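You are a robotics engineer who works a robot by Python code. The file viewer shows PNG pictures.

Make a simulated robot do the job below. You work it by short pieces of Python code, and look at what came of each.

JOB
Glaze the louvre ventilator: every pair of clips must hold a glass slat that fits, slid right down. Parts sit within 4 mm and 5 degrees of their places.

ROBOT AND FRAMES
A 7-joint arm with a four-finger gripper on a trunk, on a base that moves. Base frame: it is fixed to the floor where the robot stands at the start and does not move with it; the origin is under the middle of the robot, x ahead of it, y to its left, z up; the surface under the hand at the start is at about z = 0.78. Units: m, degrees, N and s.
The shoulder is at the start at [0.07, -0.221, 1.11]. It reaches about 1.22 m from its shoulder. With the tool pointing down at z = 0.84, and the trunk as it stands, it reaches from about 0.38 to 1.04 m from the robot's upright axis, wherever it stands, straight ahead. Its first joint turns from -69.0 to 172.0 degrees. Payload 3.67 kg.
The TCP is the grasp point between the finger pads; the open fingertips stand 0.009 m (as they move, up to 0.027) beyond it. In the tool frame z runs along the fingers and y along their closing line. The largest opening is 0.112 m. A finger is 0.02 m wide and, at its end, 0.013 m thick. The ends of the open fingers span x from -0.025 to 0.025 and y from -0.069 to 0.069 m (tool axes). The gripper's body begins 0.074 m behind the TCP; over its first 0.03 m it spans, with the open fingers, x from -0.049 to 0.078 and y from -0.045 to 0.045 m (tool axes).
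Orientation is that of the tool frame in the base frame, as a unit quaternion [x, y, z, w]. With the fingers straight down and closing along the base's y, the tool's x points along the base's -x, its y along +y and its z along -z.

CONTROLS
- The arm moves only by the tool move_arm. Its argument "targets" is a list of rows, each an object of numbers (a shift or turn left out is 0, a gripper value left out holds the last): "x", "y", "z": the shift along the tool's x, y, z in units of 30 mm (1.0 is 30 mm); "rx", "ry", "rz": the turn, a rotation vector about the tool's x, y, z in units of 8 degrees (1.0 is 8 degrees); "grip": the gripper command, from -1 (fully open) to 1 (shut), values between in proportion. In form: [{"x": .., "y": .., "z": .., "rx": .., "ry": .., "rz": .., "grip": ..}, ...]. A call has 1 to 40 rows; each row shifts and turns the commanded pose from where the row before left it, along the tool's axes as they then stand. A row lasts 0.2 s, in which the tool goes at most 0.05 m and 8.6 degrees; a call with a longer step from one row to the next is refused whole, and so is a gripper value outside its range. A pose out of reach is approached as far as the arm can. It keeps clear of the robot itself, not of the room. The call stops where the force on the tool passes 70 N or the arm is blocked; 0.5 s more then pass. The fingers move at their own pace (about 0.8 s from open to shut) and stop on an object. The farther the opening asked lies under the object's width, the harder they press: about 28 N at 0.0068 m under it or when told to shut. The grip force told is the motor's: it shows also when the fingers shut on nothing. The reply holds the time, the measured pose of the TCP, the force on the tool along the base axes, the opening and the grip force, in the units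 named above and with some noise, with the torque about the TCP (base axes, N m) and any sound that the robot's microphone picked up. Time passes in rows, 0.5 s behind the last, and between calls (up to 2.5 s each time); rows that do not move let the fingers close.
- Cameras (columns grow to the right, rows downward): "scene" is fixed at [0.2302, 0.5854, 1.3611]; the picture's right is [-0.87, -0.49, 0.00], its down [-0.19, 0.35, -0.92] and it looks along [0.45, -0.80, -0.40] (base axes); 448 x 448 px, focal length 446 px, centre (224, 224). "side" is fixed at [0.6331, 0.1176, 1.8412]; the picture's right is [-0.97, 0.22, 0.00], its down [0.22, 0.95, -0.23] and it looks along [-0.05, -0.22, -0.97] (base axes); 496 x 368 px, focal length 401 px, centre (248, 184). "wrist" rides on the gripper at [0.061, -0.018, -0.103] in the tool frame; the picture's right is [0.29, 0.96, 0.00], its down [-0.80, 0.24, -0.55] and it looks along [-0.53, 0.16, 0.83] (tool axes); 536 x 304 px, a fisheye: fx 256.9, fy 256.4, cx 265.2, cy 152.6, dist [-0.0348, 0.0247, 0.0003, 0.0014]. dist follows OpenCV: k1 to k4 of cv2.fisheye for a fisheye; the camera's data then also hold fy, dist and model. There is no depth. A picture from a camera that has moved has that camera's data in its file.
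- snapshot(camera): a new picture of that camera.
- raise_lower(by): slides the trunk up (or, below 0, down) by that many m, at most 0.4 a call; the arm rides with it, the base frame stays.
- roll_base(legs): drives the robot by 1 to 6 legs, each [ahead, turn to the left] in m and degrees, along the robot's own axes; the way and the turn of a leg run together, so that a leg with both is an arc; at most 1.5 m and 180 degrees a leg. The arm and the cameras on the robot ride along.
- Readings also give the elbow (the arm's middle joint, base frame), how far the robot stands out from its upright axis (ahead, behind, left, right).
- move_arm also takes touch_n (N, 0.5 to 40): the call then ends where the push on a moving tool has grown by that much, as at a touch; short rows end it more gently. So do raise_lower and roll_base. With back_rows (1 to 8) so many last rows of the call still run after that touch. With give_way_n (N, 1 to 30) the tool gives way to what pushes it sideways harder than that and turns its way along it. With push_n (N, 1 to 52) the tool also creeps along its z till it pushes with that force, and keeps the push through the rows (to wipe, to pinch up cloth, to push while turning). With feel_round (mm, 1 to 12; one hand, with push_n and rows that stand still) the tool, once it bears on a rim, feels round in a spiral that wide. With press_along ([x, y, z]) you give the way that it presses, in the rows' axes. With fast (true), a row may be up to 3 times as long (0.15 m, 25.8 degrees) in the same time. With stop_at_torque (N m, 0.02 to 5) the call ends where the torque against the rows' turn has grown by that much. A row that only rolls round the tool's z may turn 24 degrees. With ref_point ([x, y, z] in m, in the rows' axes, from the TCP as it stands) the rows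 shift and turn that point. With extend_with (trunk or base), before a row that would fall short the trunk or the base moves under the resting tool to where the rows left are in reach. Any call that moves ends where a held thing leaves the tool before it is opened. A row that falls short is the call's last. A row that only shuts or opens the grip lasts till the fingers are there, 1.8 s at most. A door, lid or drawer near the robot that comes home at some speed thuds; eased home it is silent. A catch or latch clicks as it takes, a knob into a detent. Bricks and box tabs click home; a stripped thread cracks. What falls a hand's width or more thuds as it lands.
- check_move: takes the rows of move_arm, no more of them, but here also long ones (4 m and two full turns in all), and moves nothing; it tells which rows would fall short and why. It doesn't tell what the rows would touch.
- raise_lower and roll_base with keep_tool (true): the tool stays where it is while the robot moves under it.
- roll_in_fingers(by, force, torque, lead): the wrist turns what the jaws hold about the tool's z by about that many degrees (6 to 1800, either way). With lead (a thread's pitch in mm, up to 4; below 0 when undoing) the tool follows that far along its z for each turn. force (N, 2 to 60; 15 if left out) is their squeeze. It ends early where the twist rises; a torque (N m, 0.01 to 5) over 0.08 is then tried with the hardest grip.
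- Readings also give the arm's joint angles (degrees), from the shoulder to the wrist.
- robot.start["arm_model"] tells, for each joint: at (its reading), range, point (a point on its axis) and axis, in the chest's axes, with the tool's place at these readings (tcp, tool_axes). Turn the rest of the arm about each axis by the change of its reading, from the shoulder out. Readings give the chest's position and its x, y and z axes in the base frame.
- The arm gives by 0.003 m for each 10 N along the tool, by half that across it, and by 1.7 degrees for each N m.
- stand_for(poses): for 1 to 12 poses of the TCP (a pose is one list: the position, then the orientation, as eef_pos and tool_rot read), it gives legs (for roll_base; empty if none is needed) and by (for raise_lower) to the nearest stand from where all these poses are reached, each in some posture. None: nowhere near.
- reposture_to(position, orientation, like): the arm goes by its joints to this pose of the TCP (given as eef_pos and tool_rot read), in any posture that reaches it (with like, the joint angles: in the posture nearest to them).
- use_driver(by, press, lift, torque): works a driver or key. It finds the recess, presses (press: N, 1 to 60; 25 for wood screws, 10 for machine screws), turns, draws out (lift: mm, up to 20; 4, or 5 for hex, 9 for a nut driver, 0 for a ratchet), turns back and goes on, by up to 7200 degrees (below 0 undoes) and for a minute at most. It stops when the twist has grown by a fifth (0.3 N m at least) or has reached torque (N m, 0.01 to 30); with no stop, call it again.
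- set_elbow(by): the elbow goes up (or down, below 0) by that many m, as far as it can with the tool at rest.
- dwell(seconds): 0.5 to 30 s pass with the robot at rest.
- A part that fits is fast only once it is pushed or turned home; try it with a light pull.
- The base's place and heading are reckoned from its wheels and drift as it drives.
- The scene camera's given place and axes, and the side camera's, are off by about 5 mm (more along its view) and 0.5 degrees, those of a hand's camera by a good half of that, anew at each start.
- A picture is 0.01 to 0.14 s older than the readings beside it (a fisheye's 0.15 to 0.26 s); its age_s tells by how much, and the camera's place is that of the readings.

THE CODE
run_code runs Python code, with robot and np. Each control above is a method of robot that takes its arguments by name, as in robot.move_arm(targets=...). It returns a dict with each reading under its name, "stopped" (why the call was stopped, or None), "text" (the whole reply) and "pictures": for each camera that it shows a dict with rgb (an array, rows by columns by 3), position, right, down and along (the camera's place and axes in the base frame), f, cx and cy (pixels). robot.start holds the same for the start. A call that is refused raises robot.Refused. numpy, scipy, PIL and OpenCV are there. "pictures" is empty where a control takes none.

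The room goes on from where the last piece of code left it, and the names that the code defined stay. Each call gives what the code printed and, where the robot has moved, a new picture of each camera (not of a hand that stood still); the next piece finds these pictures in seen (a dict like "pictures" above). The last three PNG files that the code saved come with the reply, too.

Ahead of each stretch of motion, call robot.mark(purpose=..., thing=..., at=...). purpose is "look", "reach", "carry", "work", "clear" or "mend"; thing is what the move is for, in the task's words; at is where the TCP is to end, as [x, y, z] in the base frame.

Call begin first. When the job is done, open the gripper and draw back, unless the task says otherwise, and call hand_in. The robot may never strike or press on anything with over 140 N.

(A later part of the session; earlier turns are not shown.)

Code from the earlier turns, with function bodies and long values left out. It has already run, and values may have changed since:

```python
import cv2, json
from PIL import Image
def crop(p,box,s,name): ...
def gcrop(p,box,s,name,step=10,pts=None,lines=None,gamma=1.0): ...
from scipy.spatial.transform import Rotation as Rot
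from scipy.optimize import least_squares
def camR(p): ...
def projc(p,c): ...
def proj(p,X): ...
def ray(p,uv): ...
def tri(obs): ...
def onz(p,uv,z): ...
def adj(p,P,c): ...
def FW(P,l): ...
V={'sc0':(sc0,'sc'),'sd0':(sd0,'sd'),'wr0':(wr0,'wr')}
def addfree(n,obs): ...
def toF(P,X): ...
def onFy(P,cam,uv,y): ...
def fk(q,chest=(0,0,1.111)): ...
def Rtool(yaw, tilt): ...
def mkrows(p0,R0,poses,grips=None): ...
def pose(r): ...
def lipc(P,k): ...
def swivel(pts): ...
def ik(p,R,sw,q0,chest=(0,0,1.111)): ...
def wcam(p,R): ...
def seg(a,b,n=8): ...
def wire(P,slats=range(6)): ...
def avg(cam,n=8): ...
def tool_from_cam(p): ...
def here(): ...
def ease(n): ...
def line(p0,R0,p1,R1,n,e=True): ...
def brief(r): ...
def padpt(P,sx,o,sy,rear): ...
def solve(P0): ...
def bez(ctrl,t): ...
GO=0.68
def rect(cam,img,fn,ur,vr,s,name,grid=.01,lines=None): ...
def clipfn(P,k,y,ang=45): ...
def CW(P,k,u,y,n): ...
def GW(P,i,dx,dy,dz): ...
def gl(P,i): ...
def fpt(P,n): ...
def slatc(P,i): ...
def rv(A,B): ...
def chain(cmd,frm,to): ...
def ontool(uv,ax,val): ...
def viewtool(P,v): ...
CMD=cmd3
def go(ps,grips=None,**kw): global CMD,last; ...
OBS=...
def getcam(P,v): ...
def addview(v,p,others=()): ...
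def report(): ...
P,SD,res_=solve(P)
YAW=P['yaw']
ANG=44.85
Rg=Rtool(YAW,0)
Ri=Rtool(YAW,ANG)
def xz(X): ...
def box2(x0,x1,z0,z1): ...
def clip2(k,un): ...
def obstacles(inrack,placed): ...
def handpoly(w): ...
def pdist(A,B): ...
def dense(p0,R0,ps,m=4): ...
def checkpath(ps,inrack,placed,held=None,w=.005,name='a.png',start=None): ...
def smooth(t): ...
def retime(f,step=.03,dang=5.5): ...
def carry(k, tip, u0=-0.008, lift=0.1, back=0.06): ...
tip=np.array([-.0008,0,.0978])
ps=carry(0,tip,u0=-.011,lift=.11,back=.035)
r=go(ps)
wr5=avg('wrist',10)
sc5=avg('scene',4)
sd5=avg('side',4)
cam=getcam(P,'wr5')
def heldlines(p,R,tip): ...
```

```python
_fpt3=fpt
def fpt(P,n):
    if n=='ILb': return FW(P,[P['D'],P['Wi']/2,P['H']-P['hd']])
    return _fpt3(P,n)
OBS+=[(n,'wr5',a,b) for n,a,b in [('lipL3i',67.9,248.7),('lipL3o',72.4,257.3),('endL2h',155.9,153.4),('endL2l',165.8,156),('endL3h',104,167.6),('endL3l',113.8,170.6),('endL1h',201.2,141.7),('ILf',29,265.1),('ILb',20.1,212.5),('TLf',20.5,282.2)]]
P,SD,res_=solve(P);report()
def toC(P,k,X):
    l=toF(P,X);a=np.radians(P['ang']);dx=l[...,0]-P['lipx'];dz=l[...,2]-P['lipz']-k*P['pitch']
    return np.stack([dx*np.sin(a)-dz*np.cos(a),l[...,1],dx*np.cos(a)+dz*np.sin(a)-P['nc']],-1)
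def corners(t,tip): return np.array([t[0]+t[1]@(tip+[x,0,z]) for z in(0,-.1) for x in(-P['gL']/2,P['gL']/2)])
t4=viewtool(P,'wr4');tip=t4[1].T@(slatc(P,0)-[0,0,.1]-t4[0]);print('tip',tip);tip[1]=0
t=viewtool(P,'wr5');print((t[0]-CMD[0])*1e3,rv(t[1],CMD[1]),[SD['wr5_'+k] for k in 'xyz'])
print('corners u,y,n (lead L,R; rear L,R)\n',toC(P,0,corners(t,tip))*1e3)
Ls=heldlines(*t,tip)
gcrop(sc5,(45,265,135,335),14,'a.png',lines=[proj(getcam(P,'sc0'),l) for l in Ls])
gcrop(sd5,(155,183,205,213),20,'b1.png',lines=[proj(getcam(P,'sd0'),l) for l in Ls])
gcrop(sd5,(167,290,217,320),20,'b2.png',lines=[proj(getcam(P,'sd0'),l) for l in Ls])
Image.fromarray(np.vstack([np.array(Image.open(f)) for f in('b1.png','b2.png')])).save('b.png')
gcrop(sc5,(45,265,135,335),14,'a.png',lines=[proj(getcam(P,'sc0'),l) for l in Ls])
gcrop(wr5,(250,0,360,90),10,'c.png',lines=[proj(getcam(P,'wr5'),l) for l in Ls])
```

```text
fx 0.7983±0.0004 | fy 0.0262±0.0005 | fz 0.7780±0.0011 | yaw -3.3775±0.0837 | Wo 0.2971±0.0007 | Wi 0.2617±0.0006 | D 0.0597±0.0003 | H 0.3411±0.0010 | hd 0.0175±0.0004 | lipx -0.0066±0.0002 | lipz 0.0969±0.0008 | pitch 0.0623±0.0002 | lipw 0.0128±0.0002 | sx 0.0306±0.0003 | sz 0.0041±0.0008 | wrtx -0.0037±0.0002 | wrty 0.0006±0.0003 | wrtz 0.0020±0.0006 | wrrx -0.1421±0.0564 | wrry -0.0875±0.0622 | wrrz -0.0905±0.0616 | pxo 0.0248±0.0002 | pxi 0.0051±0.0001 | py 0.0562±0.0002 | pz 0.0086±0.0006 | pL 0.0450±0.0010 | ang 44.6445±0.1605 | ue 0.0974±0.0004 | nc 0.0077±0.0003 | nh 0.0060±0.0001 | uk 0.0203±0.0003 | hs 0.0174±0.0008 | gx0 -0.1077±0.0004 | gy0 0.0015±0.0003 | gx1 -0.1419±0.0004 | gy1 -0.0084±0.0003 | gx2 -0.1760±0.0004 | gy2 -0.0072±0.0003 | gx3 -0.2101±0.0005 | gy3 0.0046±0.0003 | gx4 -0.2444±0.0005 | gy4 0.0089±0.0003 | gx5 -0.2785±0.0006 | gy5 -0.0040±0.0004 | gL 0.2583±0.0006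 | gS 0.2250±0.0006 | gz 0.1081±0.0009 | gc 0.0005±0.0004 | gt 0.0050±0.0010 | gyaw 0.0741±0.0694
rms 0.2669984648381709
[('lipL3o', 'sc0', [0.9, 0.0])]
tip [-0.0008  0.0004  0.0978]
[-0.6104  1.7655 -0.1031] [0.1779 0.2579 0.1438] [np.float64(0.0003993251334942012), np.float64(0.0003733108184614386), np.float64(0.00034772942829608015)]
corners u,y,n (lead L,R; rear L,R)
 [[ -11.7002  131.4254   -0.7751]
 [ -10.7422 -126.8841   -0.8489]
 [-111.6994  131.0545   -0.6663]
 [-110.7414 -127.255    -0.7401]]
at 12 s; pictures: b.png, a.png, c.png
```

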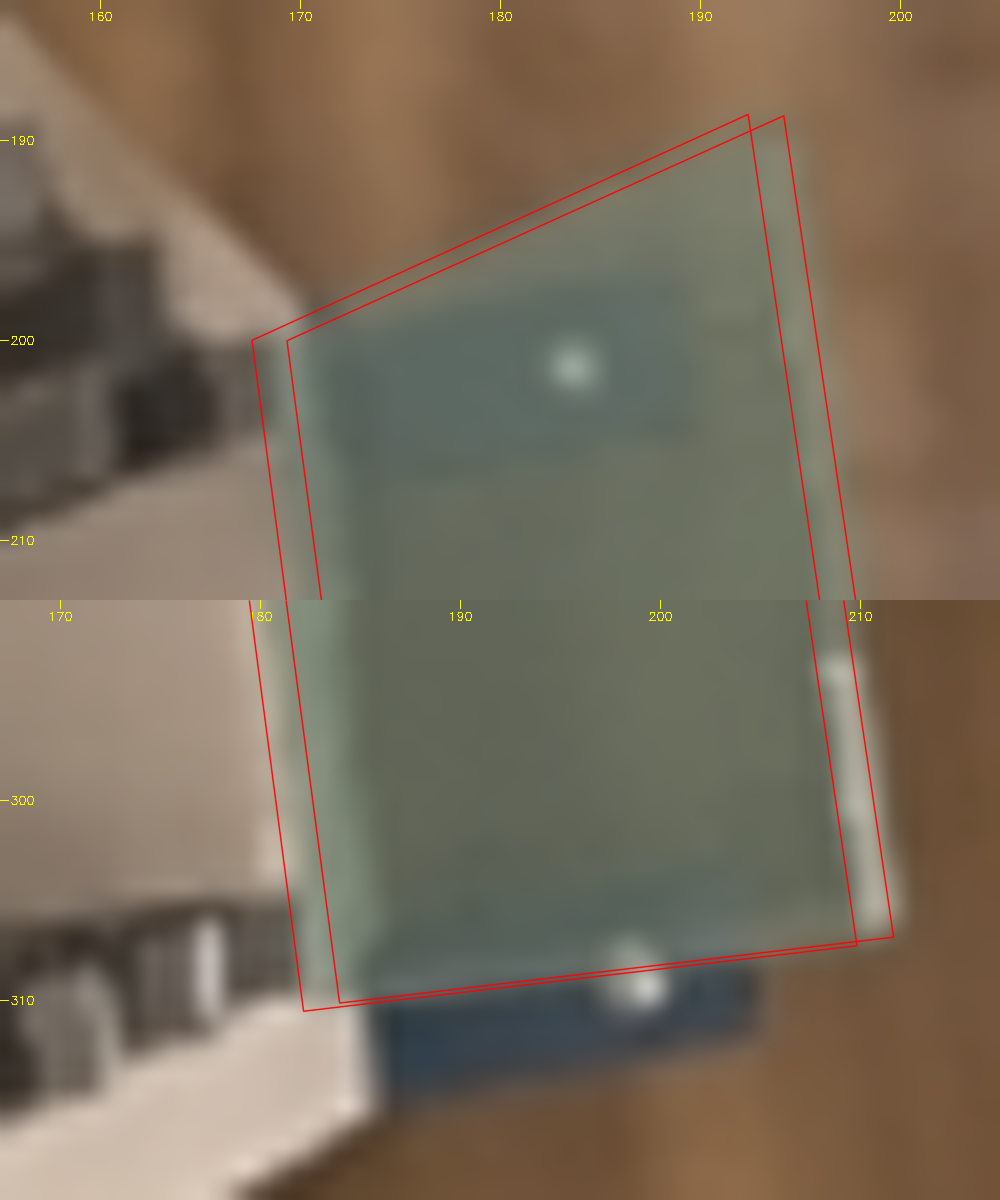

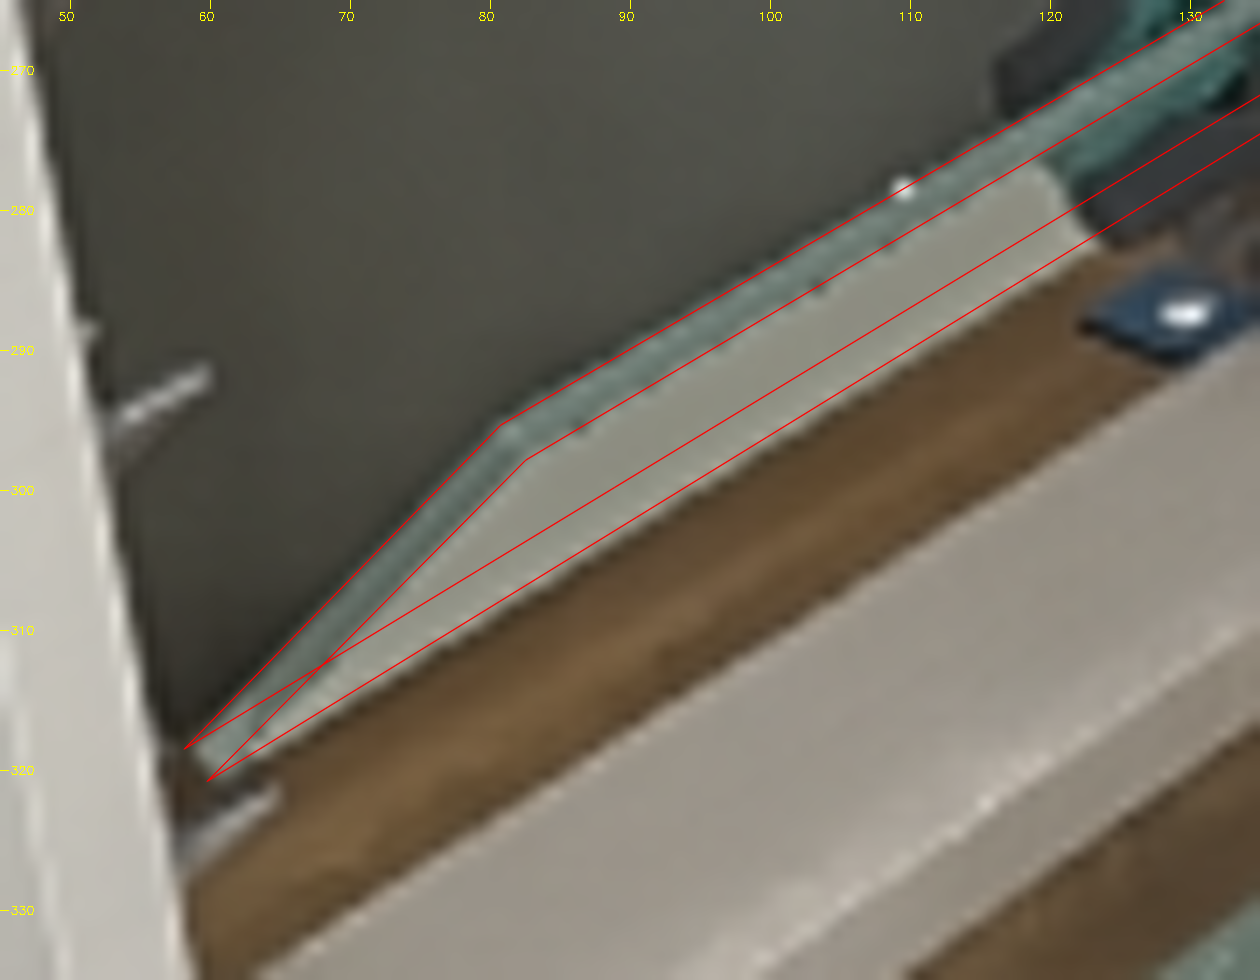

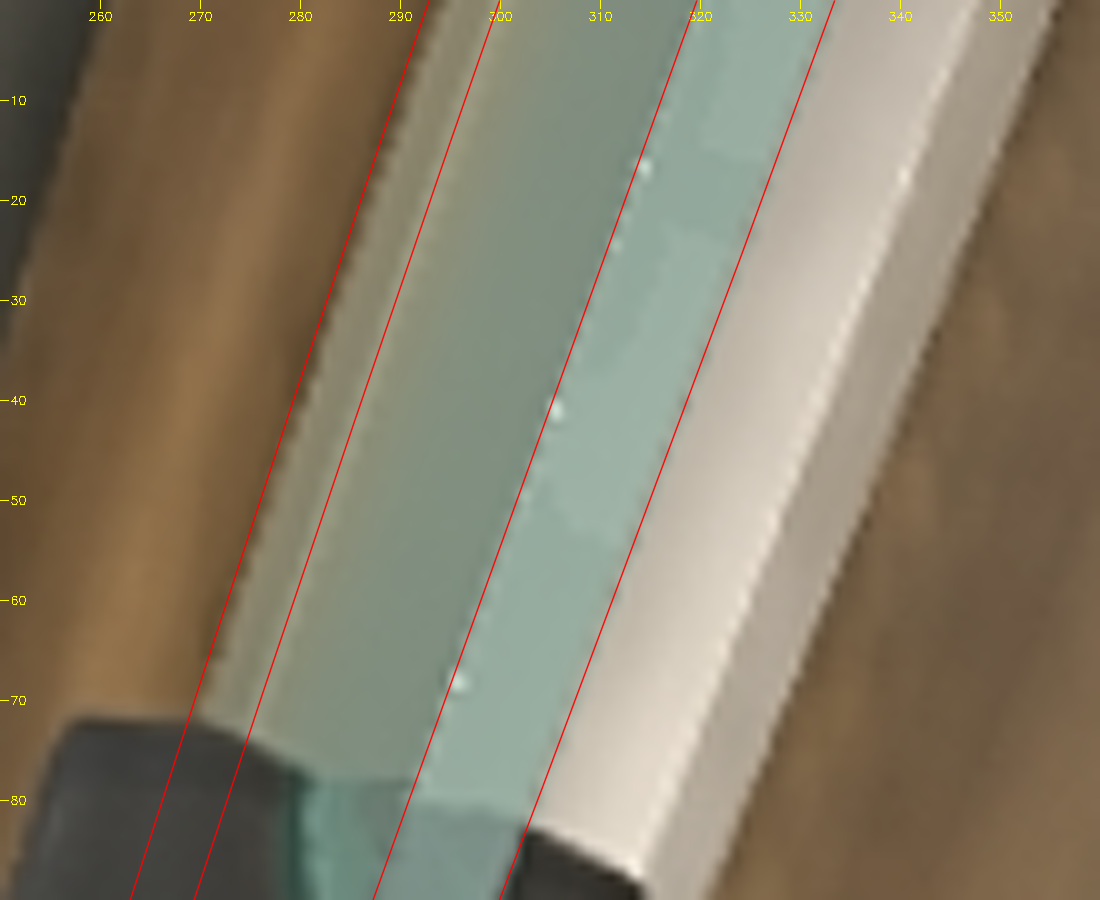

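```python
from scipy.ndimage import map_coordinates
MASK=np.zeros((304,536),np.uint8)
cv2.fillPoly(MASK,[np.array([(52,304),(80,238),(105,224),(130,190),(168,186),(205,125),(207,88),(240,62),(275,62),(330,85),(372,130),(405,200),(412,232),(445,235),(480,304)],np.int32)],1)
cv2.fillPoly(MASK,[np.array([(285,0),(340,0),(305,90),(260,75)],np.int32)],1)
MASK[cv2.dilate((wr5['f32'].max(2)<14).astype(np.uint8),np.ones((7,7)))>0]=1
def frame_edges(P,placed=()):
    E=[];Wi,Wo,D,H,hd,hs=[P[k] for k in('Wi','Wo','D','H','hd','hs')]
    for a,b in[((D,Wi/2,hs),(D,Wi/2,H-hd)),((0,Wi/2,.035),(0,Wi/2,H-hd)),((0,Wo/2,.035),(0,Wo/2,H)),((D,-Wi/2,H-hd),(D,Wi/2,H-hd)),((0,-Wi/2,H-hd),(0,Wi/2,H-hd)),((D,-Wi/2,hs),(D,Wi/2,hs)),((0,-Wi/2,0),(0,Wi/2,0))]:
        E.append((FW(P,a),FW(P,b),40))
    for k in range(4):
        y=Wi/2-P['lipw'];nc,nh=P['nc'],P['nh']
        E.append((CW(P,k,.066,y,nc+nh),CW(P,k,P['ue']-.002,y,nc+nh),10))
        E.append((CW(P,k,P['ue'],y,nc+nh-.002),CW(P,k,P['ue'],y,nc-nh+.002),8))
    X=np.vstack([np.linspace(a,b,n) for a,b,n in E]);Tn=np.vstack([np.tile((b-a)/np.linalg.norm(b-a),(n,1)) for a,b,n in E]);ID=np.concatenate([[i]*e[2] for i,e in enumerate(E)])
    return X,Tn,ID
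def findedges(cam,img,X,Tn,rng=2.5,mask=None,thr=5):
    uv=proj(cam,X);t=proj(cam,X+Tn*1e-4)-uv;t/=np.linalg.norm(t,axis=1)[:,None];nn=np.c_[-t[:,1],t[:,0]]
    Hh,Ww=img.shape[:2];ok=(uv[:,0]>4)&(uv[:,0]<Ww-4)&(uv[:,1]>4)&(uv[:,1]<Hh-4)
    if mask is not None: ok[ok]&=mask[uv[ok,1].astype(int),uv[ok,0].astype(int)]==0
    ds=np.arange(-rng-.7,rng+.71,.1);out=uv.copy()
    idx=np.where(ok)[0]
    Q=uv[idx,None,None,:]+ds[None,:,None,None]*nn[idx,None,None,:]+np.array([-1,0,1.])[None,None,:,None]*t[idx,None,None,:]-.5
    pr=np.stack([map_coordinates(img[...,c],[Q[...,1],Q[...,0]],order=3,mode='nearest').mean(2) for c in range(3)],-1)
    g=np.linalg.norm(pr[:,14:]-pr[:,:-14],axis=2)/np.sqrt(3);j=g.argmax(1)
    good=(j>0)&(j<g.shape[1]-1)&(g.max(1)>thr)
    out[idx]+=ds[7:-7][j][:,None]*nn[idx];ok[idx]=good
    return ok,out,nn
def locate(w,others=(),show=None):
    t0=tool_from_cam(w);pm=np.mean([t0[0]]+list(others),0);X,Tn,ID=frame_edges(P);x=np.zeros(6)
    mk=lambda x:(pm+x[:3]*1e-3,Rot.from_rotvec(np.radians(x[3:])).as_matrix()@t0[1])
    for rng in(3,1.5):
        ok,uv,nn=findedges(adj(wcam(*mk(x)),P,'wr'),w['f32'],X,Tn,rng,MASK)
        wt=1/np.sqrt(np.maximum(np.bincount(ID[ok],minlength=ID.max()+1)[ID[ok]]/4,1))
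        def res(x):
            e=((proj(adj(wcam(*mk(x)),P,'wr'),X[ok])-uv[ok])*nn[ok]).sum(1)/.4
            return np.r_[np.sign(e)*1.5*np.sqrt(np.log1p((e/1.5)**2))*wt,x[:3]/.7,x[3:]/.07]
        s=least_squares(res,x);x=s.x
    if show: gcrop(w,(0,0,536,304),2.5,show,step=0,pts=uv[ok])
    print('locate: n',ok.sum(),'shift',x.round(2),'sd',np.sqrt(np.diag(np.linalg.inv(s.jac.T@s.jac)))[:3].round(2))
    return mk(x)
for v in('wr3','wr4','wr5'):
    a=locate(V[v][0]);b=viewtool(P,v);print(v,((a[0]-b[0])*1e3).round(2),rv(a[1],b[1]).round(2))
tip=np.array([-.0008,.0004,.0978])
def aim(k,t,tip,u,y=0.,n=0.):
    # commanded pose that brings the leading edge's middle to (u,y,n), given the measured pose t
    return CMD[0]+CW(P,k,u,y,P['nc']+n)-(t[0]+t[1]@tip)
q=aim(0,t,tip,-.0035,y=.0002)
r=go(line(*CMD,q,Ri,2))
wr6=avg('wrist',8);t=locate(wr6,[pose(r)[0]],'a.png');print(toC(P,0,corners(t,tip))*1e3)
```

```text
locate: n 139 shift [ 0.1  -0.65 -0.58 -0.03  0.02 -0.  ] sd [0.26 0.36 0.3 ]
wr3 [-0.14  0.21  0.13] [-0.05 -0.   -0.09]
locate: n 110 shift [ 0.46 -0.65  0.45  0.04  0.02 -0.05] sd [0.25 0.4  0.32]
wr4 [ 0.13  0.11 -0.3 ] [ 0.05 -0.01 -0.03]
locate: n 100 shift [ 0.51 -0.16  0.23  0.01 -0.01 -0.02] sd [0.18 0.3  0.23]
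wr5 [0.17 0.34 0.02] [-0.01 -0.03 -0.04]
{'stopped': None, 'time': 12.8, 'eef_pos': [0.7283, 0.028, 0.9529], 'ft_force': [-0.5, -0.3, -3.3], 'ft_torque': [0.01, 0.1, -0.01], 'grip_width': 0.0052, 'grasp_force': 26.7, 'joint angles': [142.4, -1.1, 32.4, 120.0, -117.5, -39.1, 42.5]} ["joints allow a turn about the tool's z of: [200.0, -40.0]"]
cmd [0.7271 0.0277 0.9528] cam-cmd [-0.9  0.7  0.1] [0.09 0.19 0.16] read-cmd [1.2 0.3 0.1]
locate: n 95 shift [-0.66  0.63 -0.09  0.04  0.05 -0.01] sd [0.18 0.3  0.23]
[[  -3.8873  128.6687    0.1304]
 [  -3.0684 -129.6412    0.2477]
 [-103.8868  128.3517    0.1993]
 [-103.0679 -129.9582    0.3166]]
at 13 s; pictures: scene, wrist, side, a.png
```

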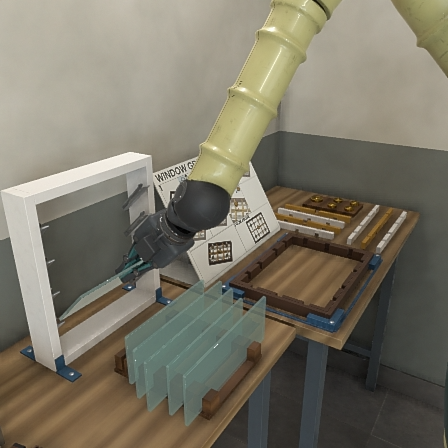

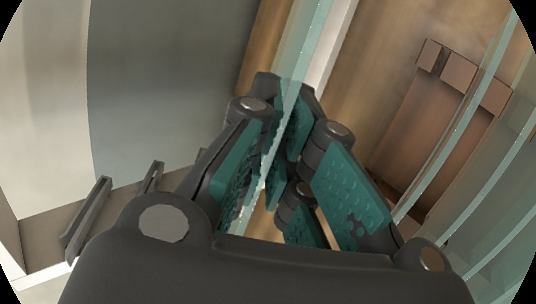

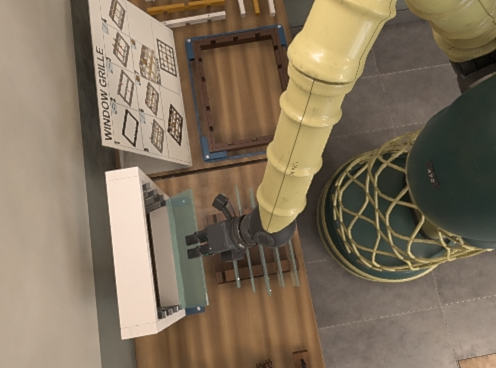

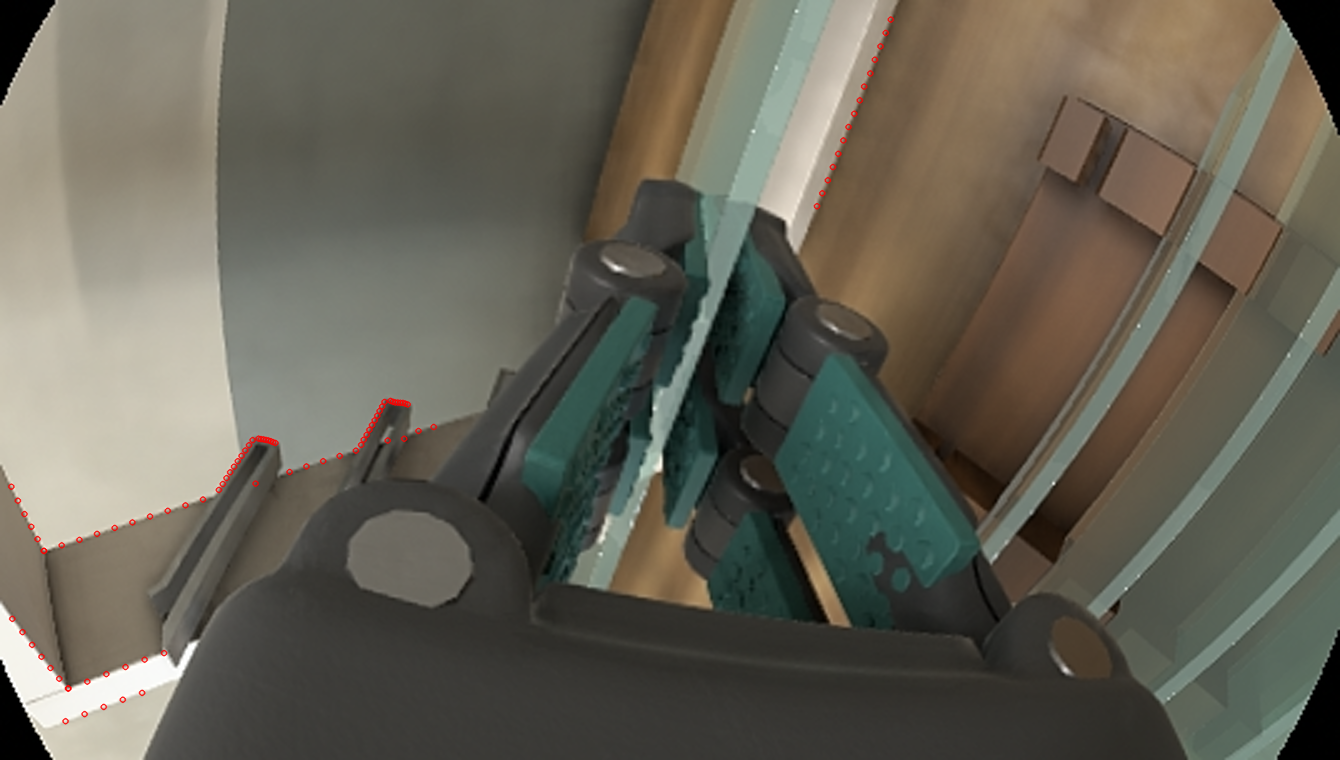

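```python
qa=aim(0,t,tip,.001,y=-.0001,n=.0002);qb=aim(0,t,tip,.035,y=0,n=.0002)
r=go([(qa,Ri)]+line(qa,Ri,qb,Ri,7,False),touch_n=5)
wr7=avg('wrist',8);t=locate(wr7,[pose(r)[0]]);print(toC(P,0,corners(t,tip))*1e3)
gcrop(avg('scene',3),(30,200,200,350),7,'a.png');gcrop(avg('side',3),(140,180,240,330),7,'b.png')
```

```text
{'stopped': None, 'time': 14.9, 'eef_pos': [0.7557, 0.0269, 0.9252], 'ft_force': [0.6, 0.0, -3.2], 'ft_torque': [-0.02, 0.1, 0.01], 'grip_width': 0.0052, 'grasp_force': 26.2, 'joint angles': [138.4, -1.6, 30.8, 116.4, -119.9, -38.7, 42.7]} ["joints allow a turn about the tool's z of: [200.0, -40.0]"]
cmd [0.7541 0.0266 0.9255] cam-cmd [ 0.7 -0.1 -1. ] [0.17 0.26 0.15] read-cmd [ 1.6  0.3 -0.3]
locate: n 54 shift [-1.83  0.24  1.02  0.04  0.01  0.  ] sd [0.26 0.39 0.26]
[[  34.1134  128.4844    0.4159]
 [  35.199  -129.8246    0.2694]
 [ -65.8857  128.064     0.5428]
 [ -64.8001 -130.2449    0.3963]]
at 15 s; pictures: scene, wrist, side, a.png, b.png
```

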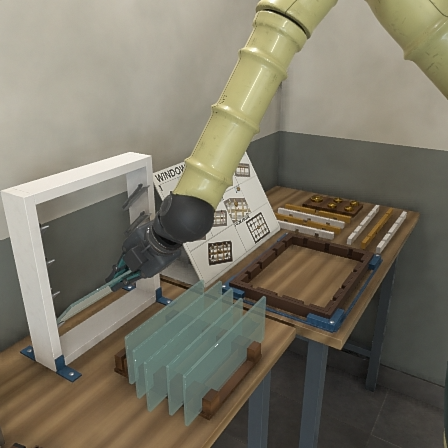

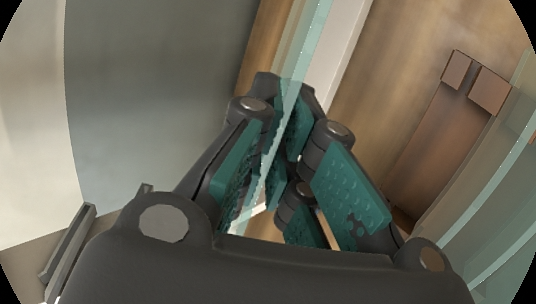

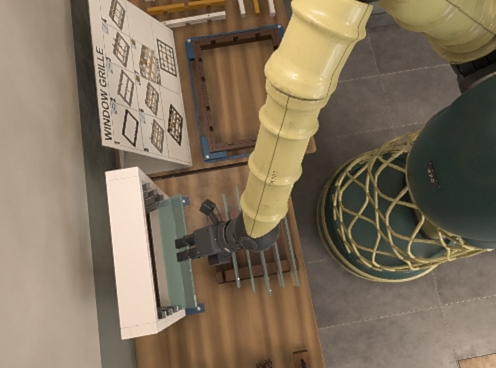

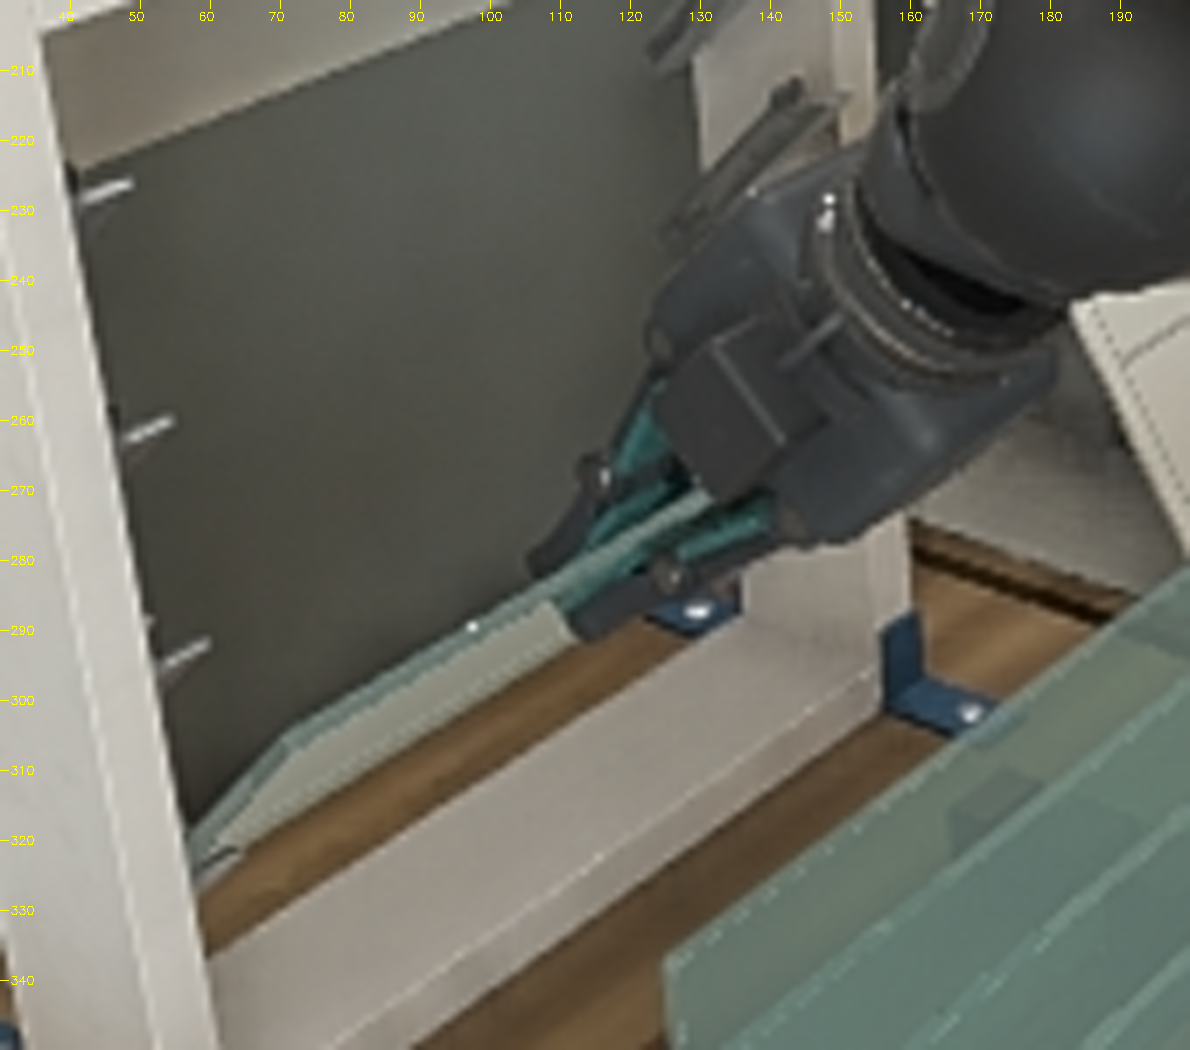

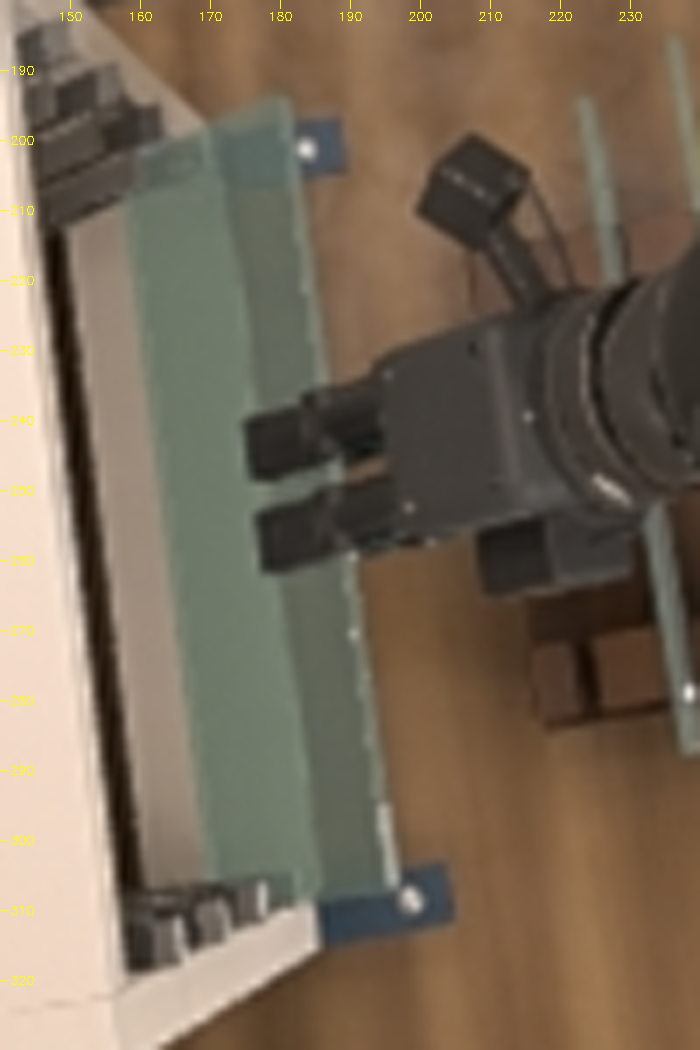

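```python
robot.mark(purpose='work',thing='glass slat, slid down the lowest clips',at=(CW(P,0,.0945,0,P['nc'])-Ri@tip).tolist())
qb=aim(0,t,tip,.099,y=0,n=.0001);cmd7=CMD
r=go(line(*CMD,qb,Ri,13,False),touch_n=5)
wr8=avg('wrist',8);t=locate(wr8,[pose(r)[0]],'c.png');print(toC(P,0,corners(t,tip))*1e3)
gcrop(avg('scene',3),(30,200,200,350),7,'a.png');gcrop(avg('side',3),(140,180,240,330),7,'b.png')
```

```text
{'stopped': "stopped in row 13: the force on the tool changed by as much as was asked; the commanded pose now lies on the row's line, as far along as the tool got", 'time': 18.2, 'eef_pos': [0.7972, 0.0258, 0.8825], 'ft_force': [-1.9, 0.2, -4.1], 'ft_torque': [0.0, 0.13, 0.08], 'grip_width': 0.0052, 'grasp_force': 27.3, 'joint angles': [132.5, -2.5, 28.8, 110.7, -123.1, -38.4, 43.3]} ["joints allow a turn about the tool's z of: [200.0, -40.0]", "stopped in row 13: the force on the tool changed by as much as was asked; the commanded pose now lies on the row's line, as far along as the tool got"]
STOPPED time: 18.2
eef_pos: [0.7972, 0.0258, 0.8825]
tool_rot: [-0.634, 0.672, -0.279, 0.262]
ft_force: [-1.9, 0.2, -4.1]
ft_torque: [0.0, 0.13, 0.08]
grip_width: 0.0052
grasp_force: 27.3
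joint angles: [132.5, -2.5, 28.8, 110.7, -123.1, -38.4, 43.3]
elbow: [0.4726, -0.1807, 1.4381]
joints allow a turn about the tool's z of: [200.0, -40.0]
trunk travel left (down, up): [-0.558, 0.282]
robot x, y, heading: [-0.0017, -0.001, 0.0]
stands out: [0.827, 0.28, 0.3, 0.3]
chest position: [0.0005, -0.0008, 1.1095]
chest axes: [[1.0, 0.0, -0.0003], [0.0, 1.0, 0.0001], [0.0003, -0.0001, 1.0]]
stopped in row 13: the force on the tool changed by as much as was asked; the commanded pose now lies on the row's line, as far along as the tool got
cmd [0.7956 0.0254 0.8837] cam-cmd [0. 0. 0.] [0. 0. 0.] read-cmd [ 1.6  0.4 -1.2]
locate: n 38 shift [-0.91  0.46  0.24 -0.   -0.01  0.  ] sd [0.18 0.45 0.24]
[[  94.6586  129.5231    0.7362]
 [  94.1999 -128.7873    1.2083]
 [  -5.3402  129.6999    0.2764]
 [  -5.7989 -128.6106    0.7485]]
at 18 s; pictures: scene, wrist, side, c.png, a.png, b.png
```

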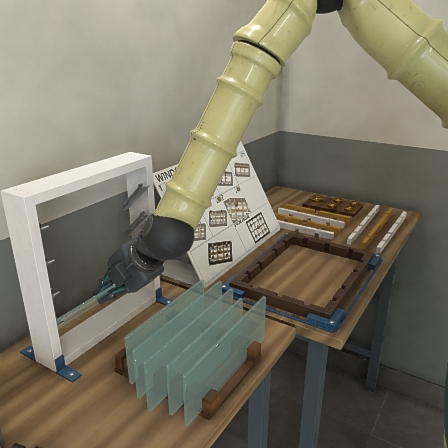

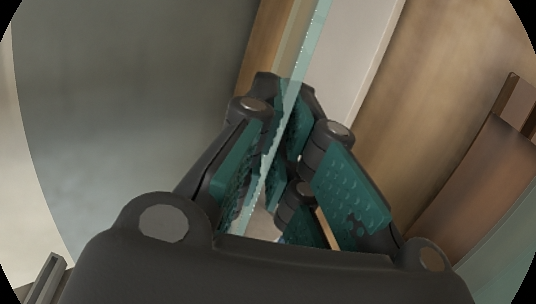

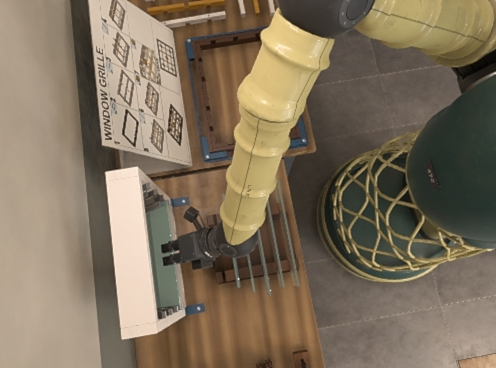

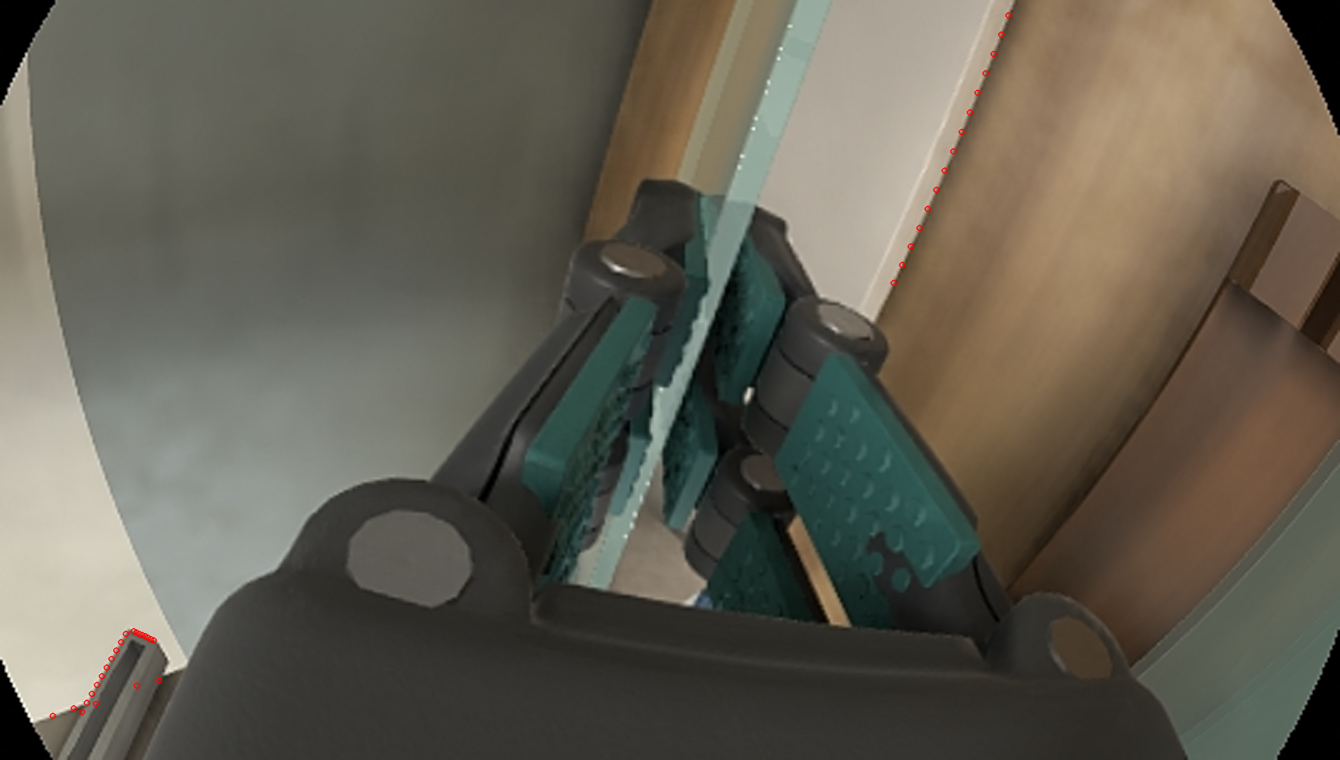

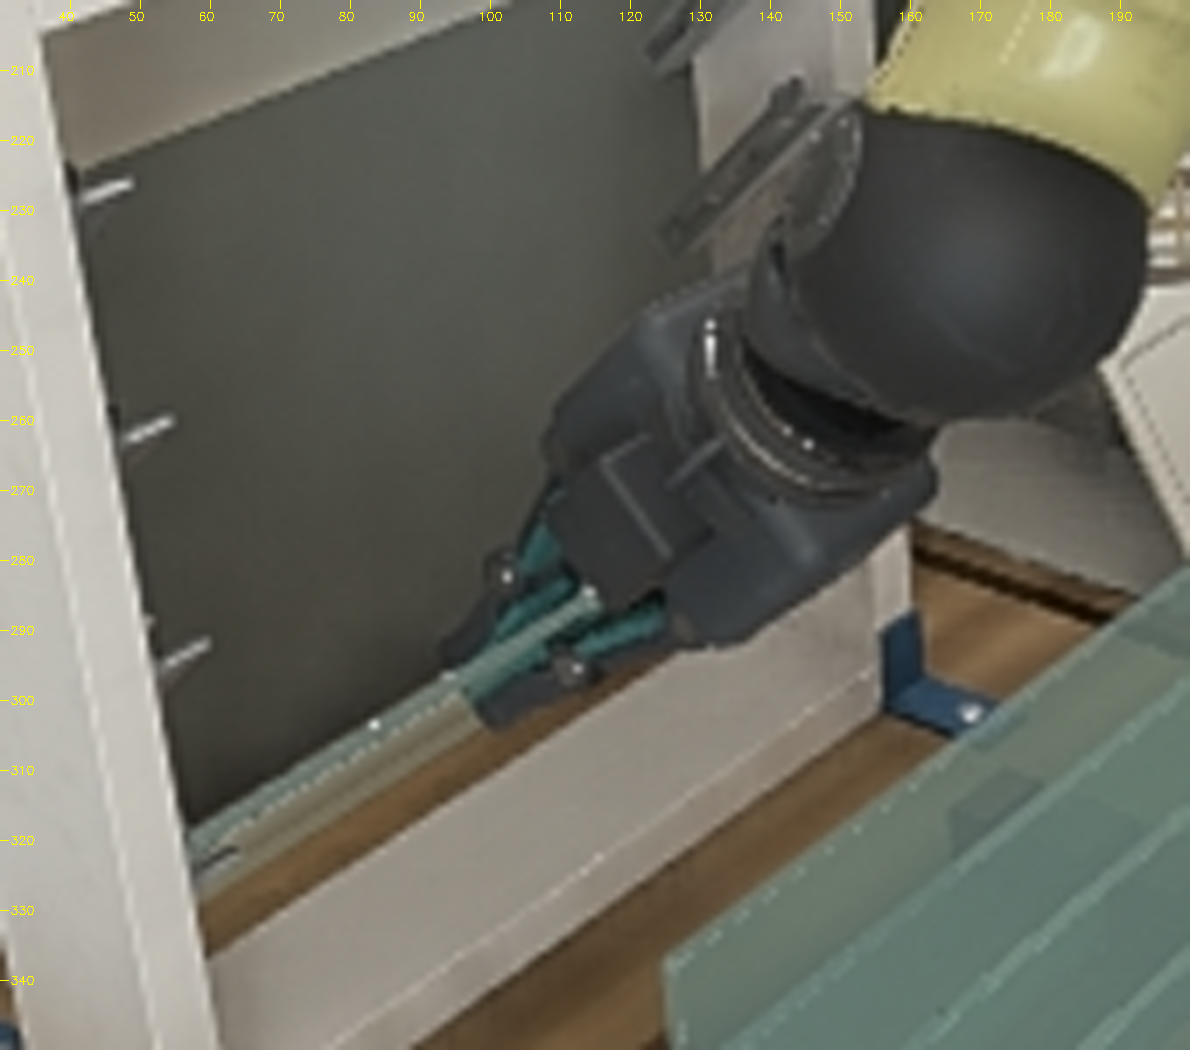

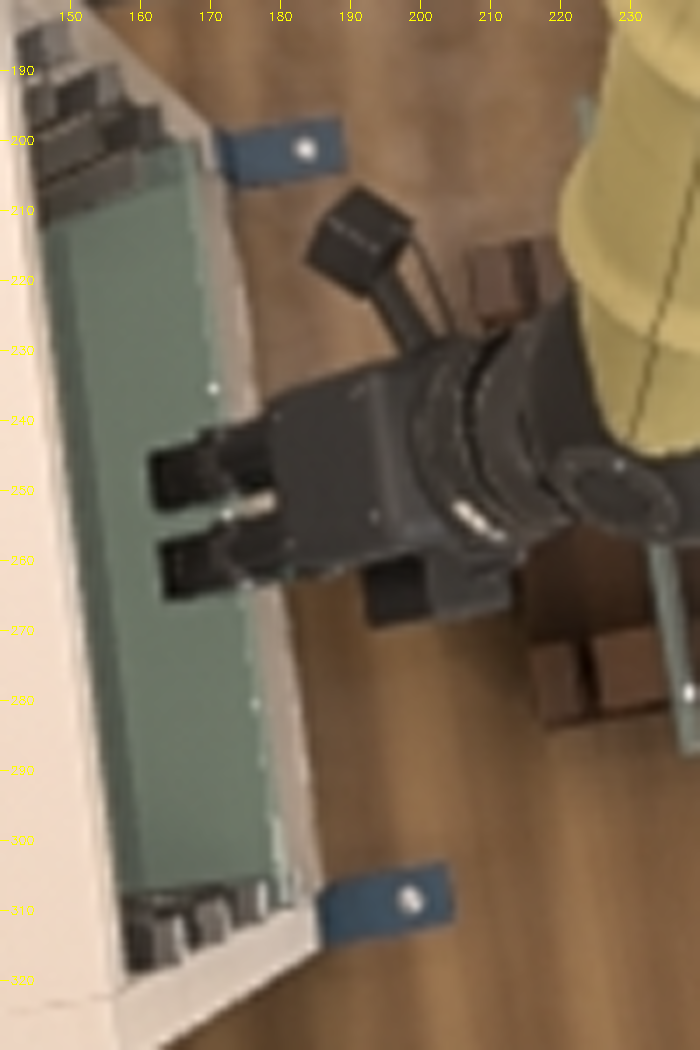

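```python
CMD=(qb-Ri[:,2]*(.099-.0947),Ri)
def nextpath(i,h=.045,out=.036):
    a=CMD[0];a1=a-Ri[:,2]*out;b=slatc(P,i)+[0,0,h];d=np.linalg.norm(b-a1)
    def f(t):
        if t<.2: return a+(a1-a)*t/.2,Ri
        s=(t-.2)/.8
        return bez([a1,a1-Ri[:,2]*.055,b+[0,0,.035],b],s),Rtool(YAW,ANG*(1-smooth(s/.92)))
    return retime(f)
ps=nextpath(2)
md=checkpath(ps,[1,2,3,4,5],[],w=.0187)
assert min(md.values())>10
robot.mark(purpose='clear',thing='glass slat in the lowest clips',at=(CMD[0]-Ri[:,2]*.036).tolist())
r=go([CMD],[GO])
robot.mark(purpose='reach',thing='second long glass slat',at=(slatc(P,2)-[0,0,.002]).tolist())
r=go(ps)
w=avg('wrist',8);t=locate(w,[pose(r)[0],CMD[0]]);print('slat top in tool',t[1].T@(slatc(P,2)-t[0]))
cam=adj(wcam(*t),P,'wr');wr9=w;t9=t
def placedlines(k,u=.0945):
    Ls=[]
    for n in(-.0025,.0025):
        c=[CW(P,k,a,y,P['nc']+n) for a,y in box2(u-.1,u,-P['gL']/2,P['gL']/2)];Ls+=[seg(c[i],c[(i+1)%4],16) for i in range(4)]
    return Ls
gcrop(w,(0,0,400,304),3.5,'a.png',step=20,lines=[proj(cam,[GW(P,2,dx,y,0) for y in np.linspace(-.11,.11,20)]) for dx in(-.0025,.0025)]+[proj(cam,l) for l in placedlines(0)])
gcrop(avg('scene',3),(40,230,180,340),9,'b.png')
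gcrop(w,(30,110,130,220),9,'c.png')
```

```text
{'hand-slat1': 21.1, 'hand-slat2': 19.0, 'hand-slat3': 21.2} max step 22.979516838604408 5.342920026129256
{'stopped': None, 'time': 19.5, 'eef_pos': [0.7954, 0.025, 0.8827], 'ft_force': [0.1, -0.7, -0.3], 'ft_torque': [0.0, 0.01, -0.04], 'grip_width': 0.0182, 'grasp_force': 0.1, 'joint angles': [132.5, -2.4, 28.8, 110.8, -123.2, -38.4, 43.4]} ['mean force: [-0.43, 0.07, -0.32]', "joints allow a turn about the tool's z of: [200.0, -40.0]"]
cmd [0.7961 0.0248 0.8825] cam-cmd [0.7 0.5 1.9] [-0.02 -0.13 -0.01] read-cmd [-0.7  0.2  0.2]
{'stopped': None, 'time': 22.8, 'eef_pos': [0.623, 0.0312, 0.9332], 'ft_force': [-0.5, -0.1, 0.1], 'ft_torque': [-0.06, -0.01, -0.04], 'grip_width': 0.0182, 'grasp_force': 0.1, 'joint angles': [133.7, 13.2, 44.5, 113.7, -54.0, -50.1, -17.7]} ["joints allow a turn about the tool's z of: [160.0, -170.0]"]
cmd [0.6222 0.0294 0.9311] cam-cmd [0.7 0.6 1.2] [-0.   -0.1   0.17] read-cmd [0.8 1.8 2.1]
locate: n 148 shift [ 0.28 -0.09  1.02 -0.   -0.07 -0.02] sd [0.35 0.43 0.43]
slat top in tool [0.0008 0.0009 0.0471]
at 23 s; pictures: scene, wrist, side, a.png, b.png, c.png
```

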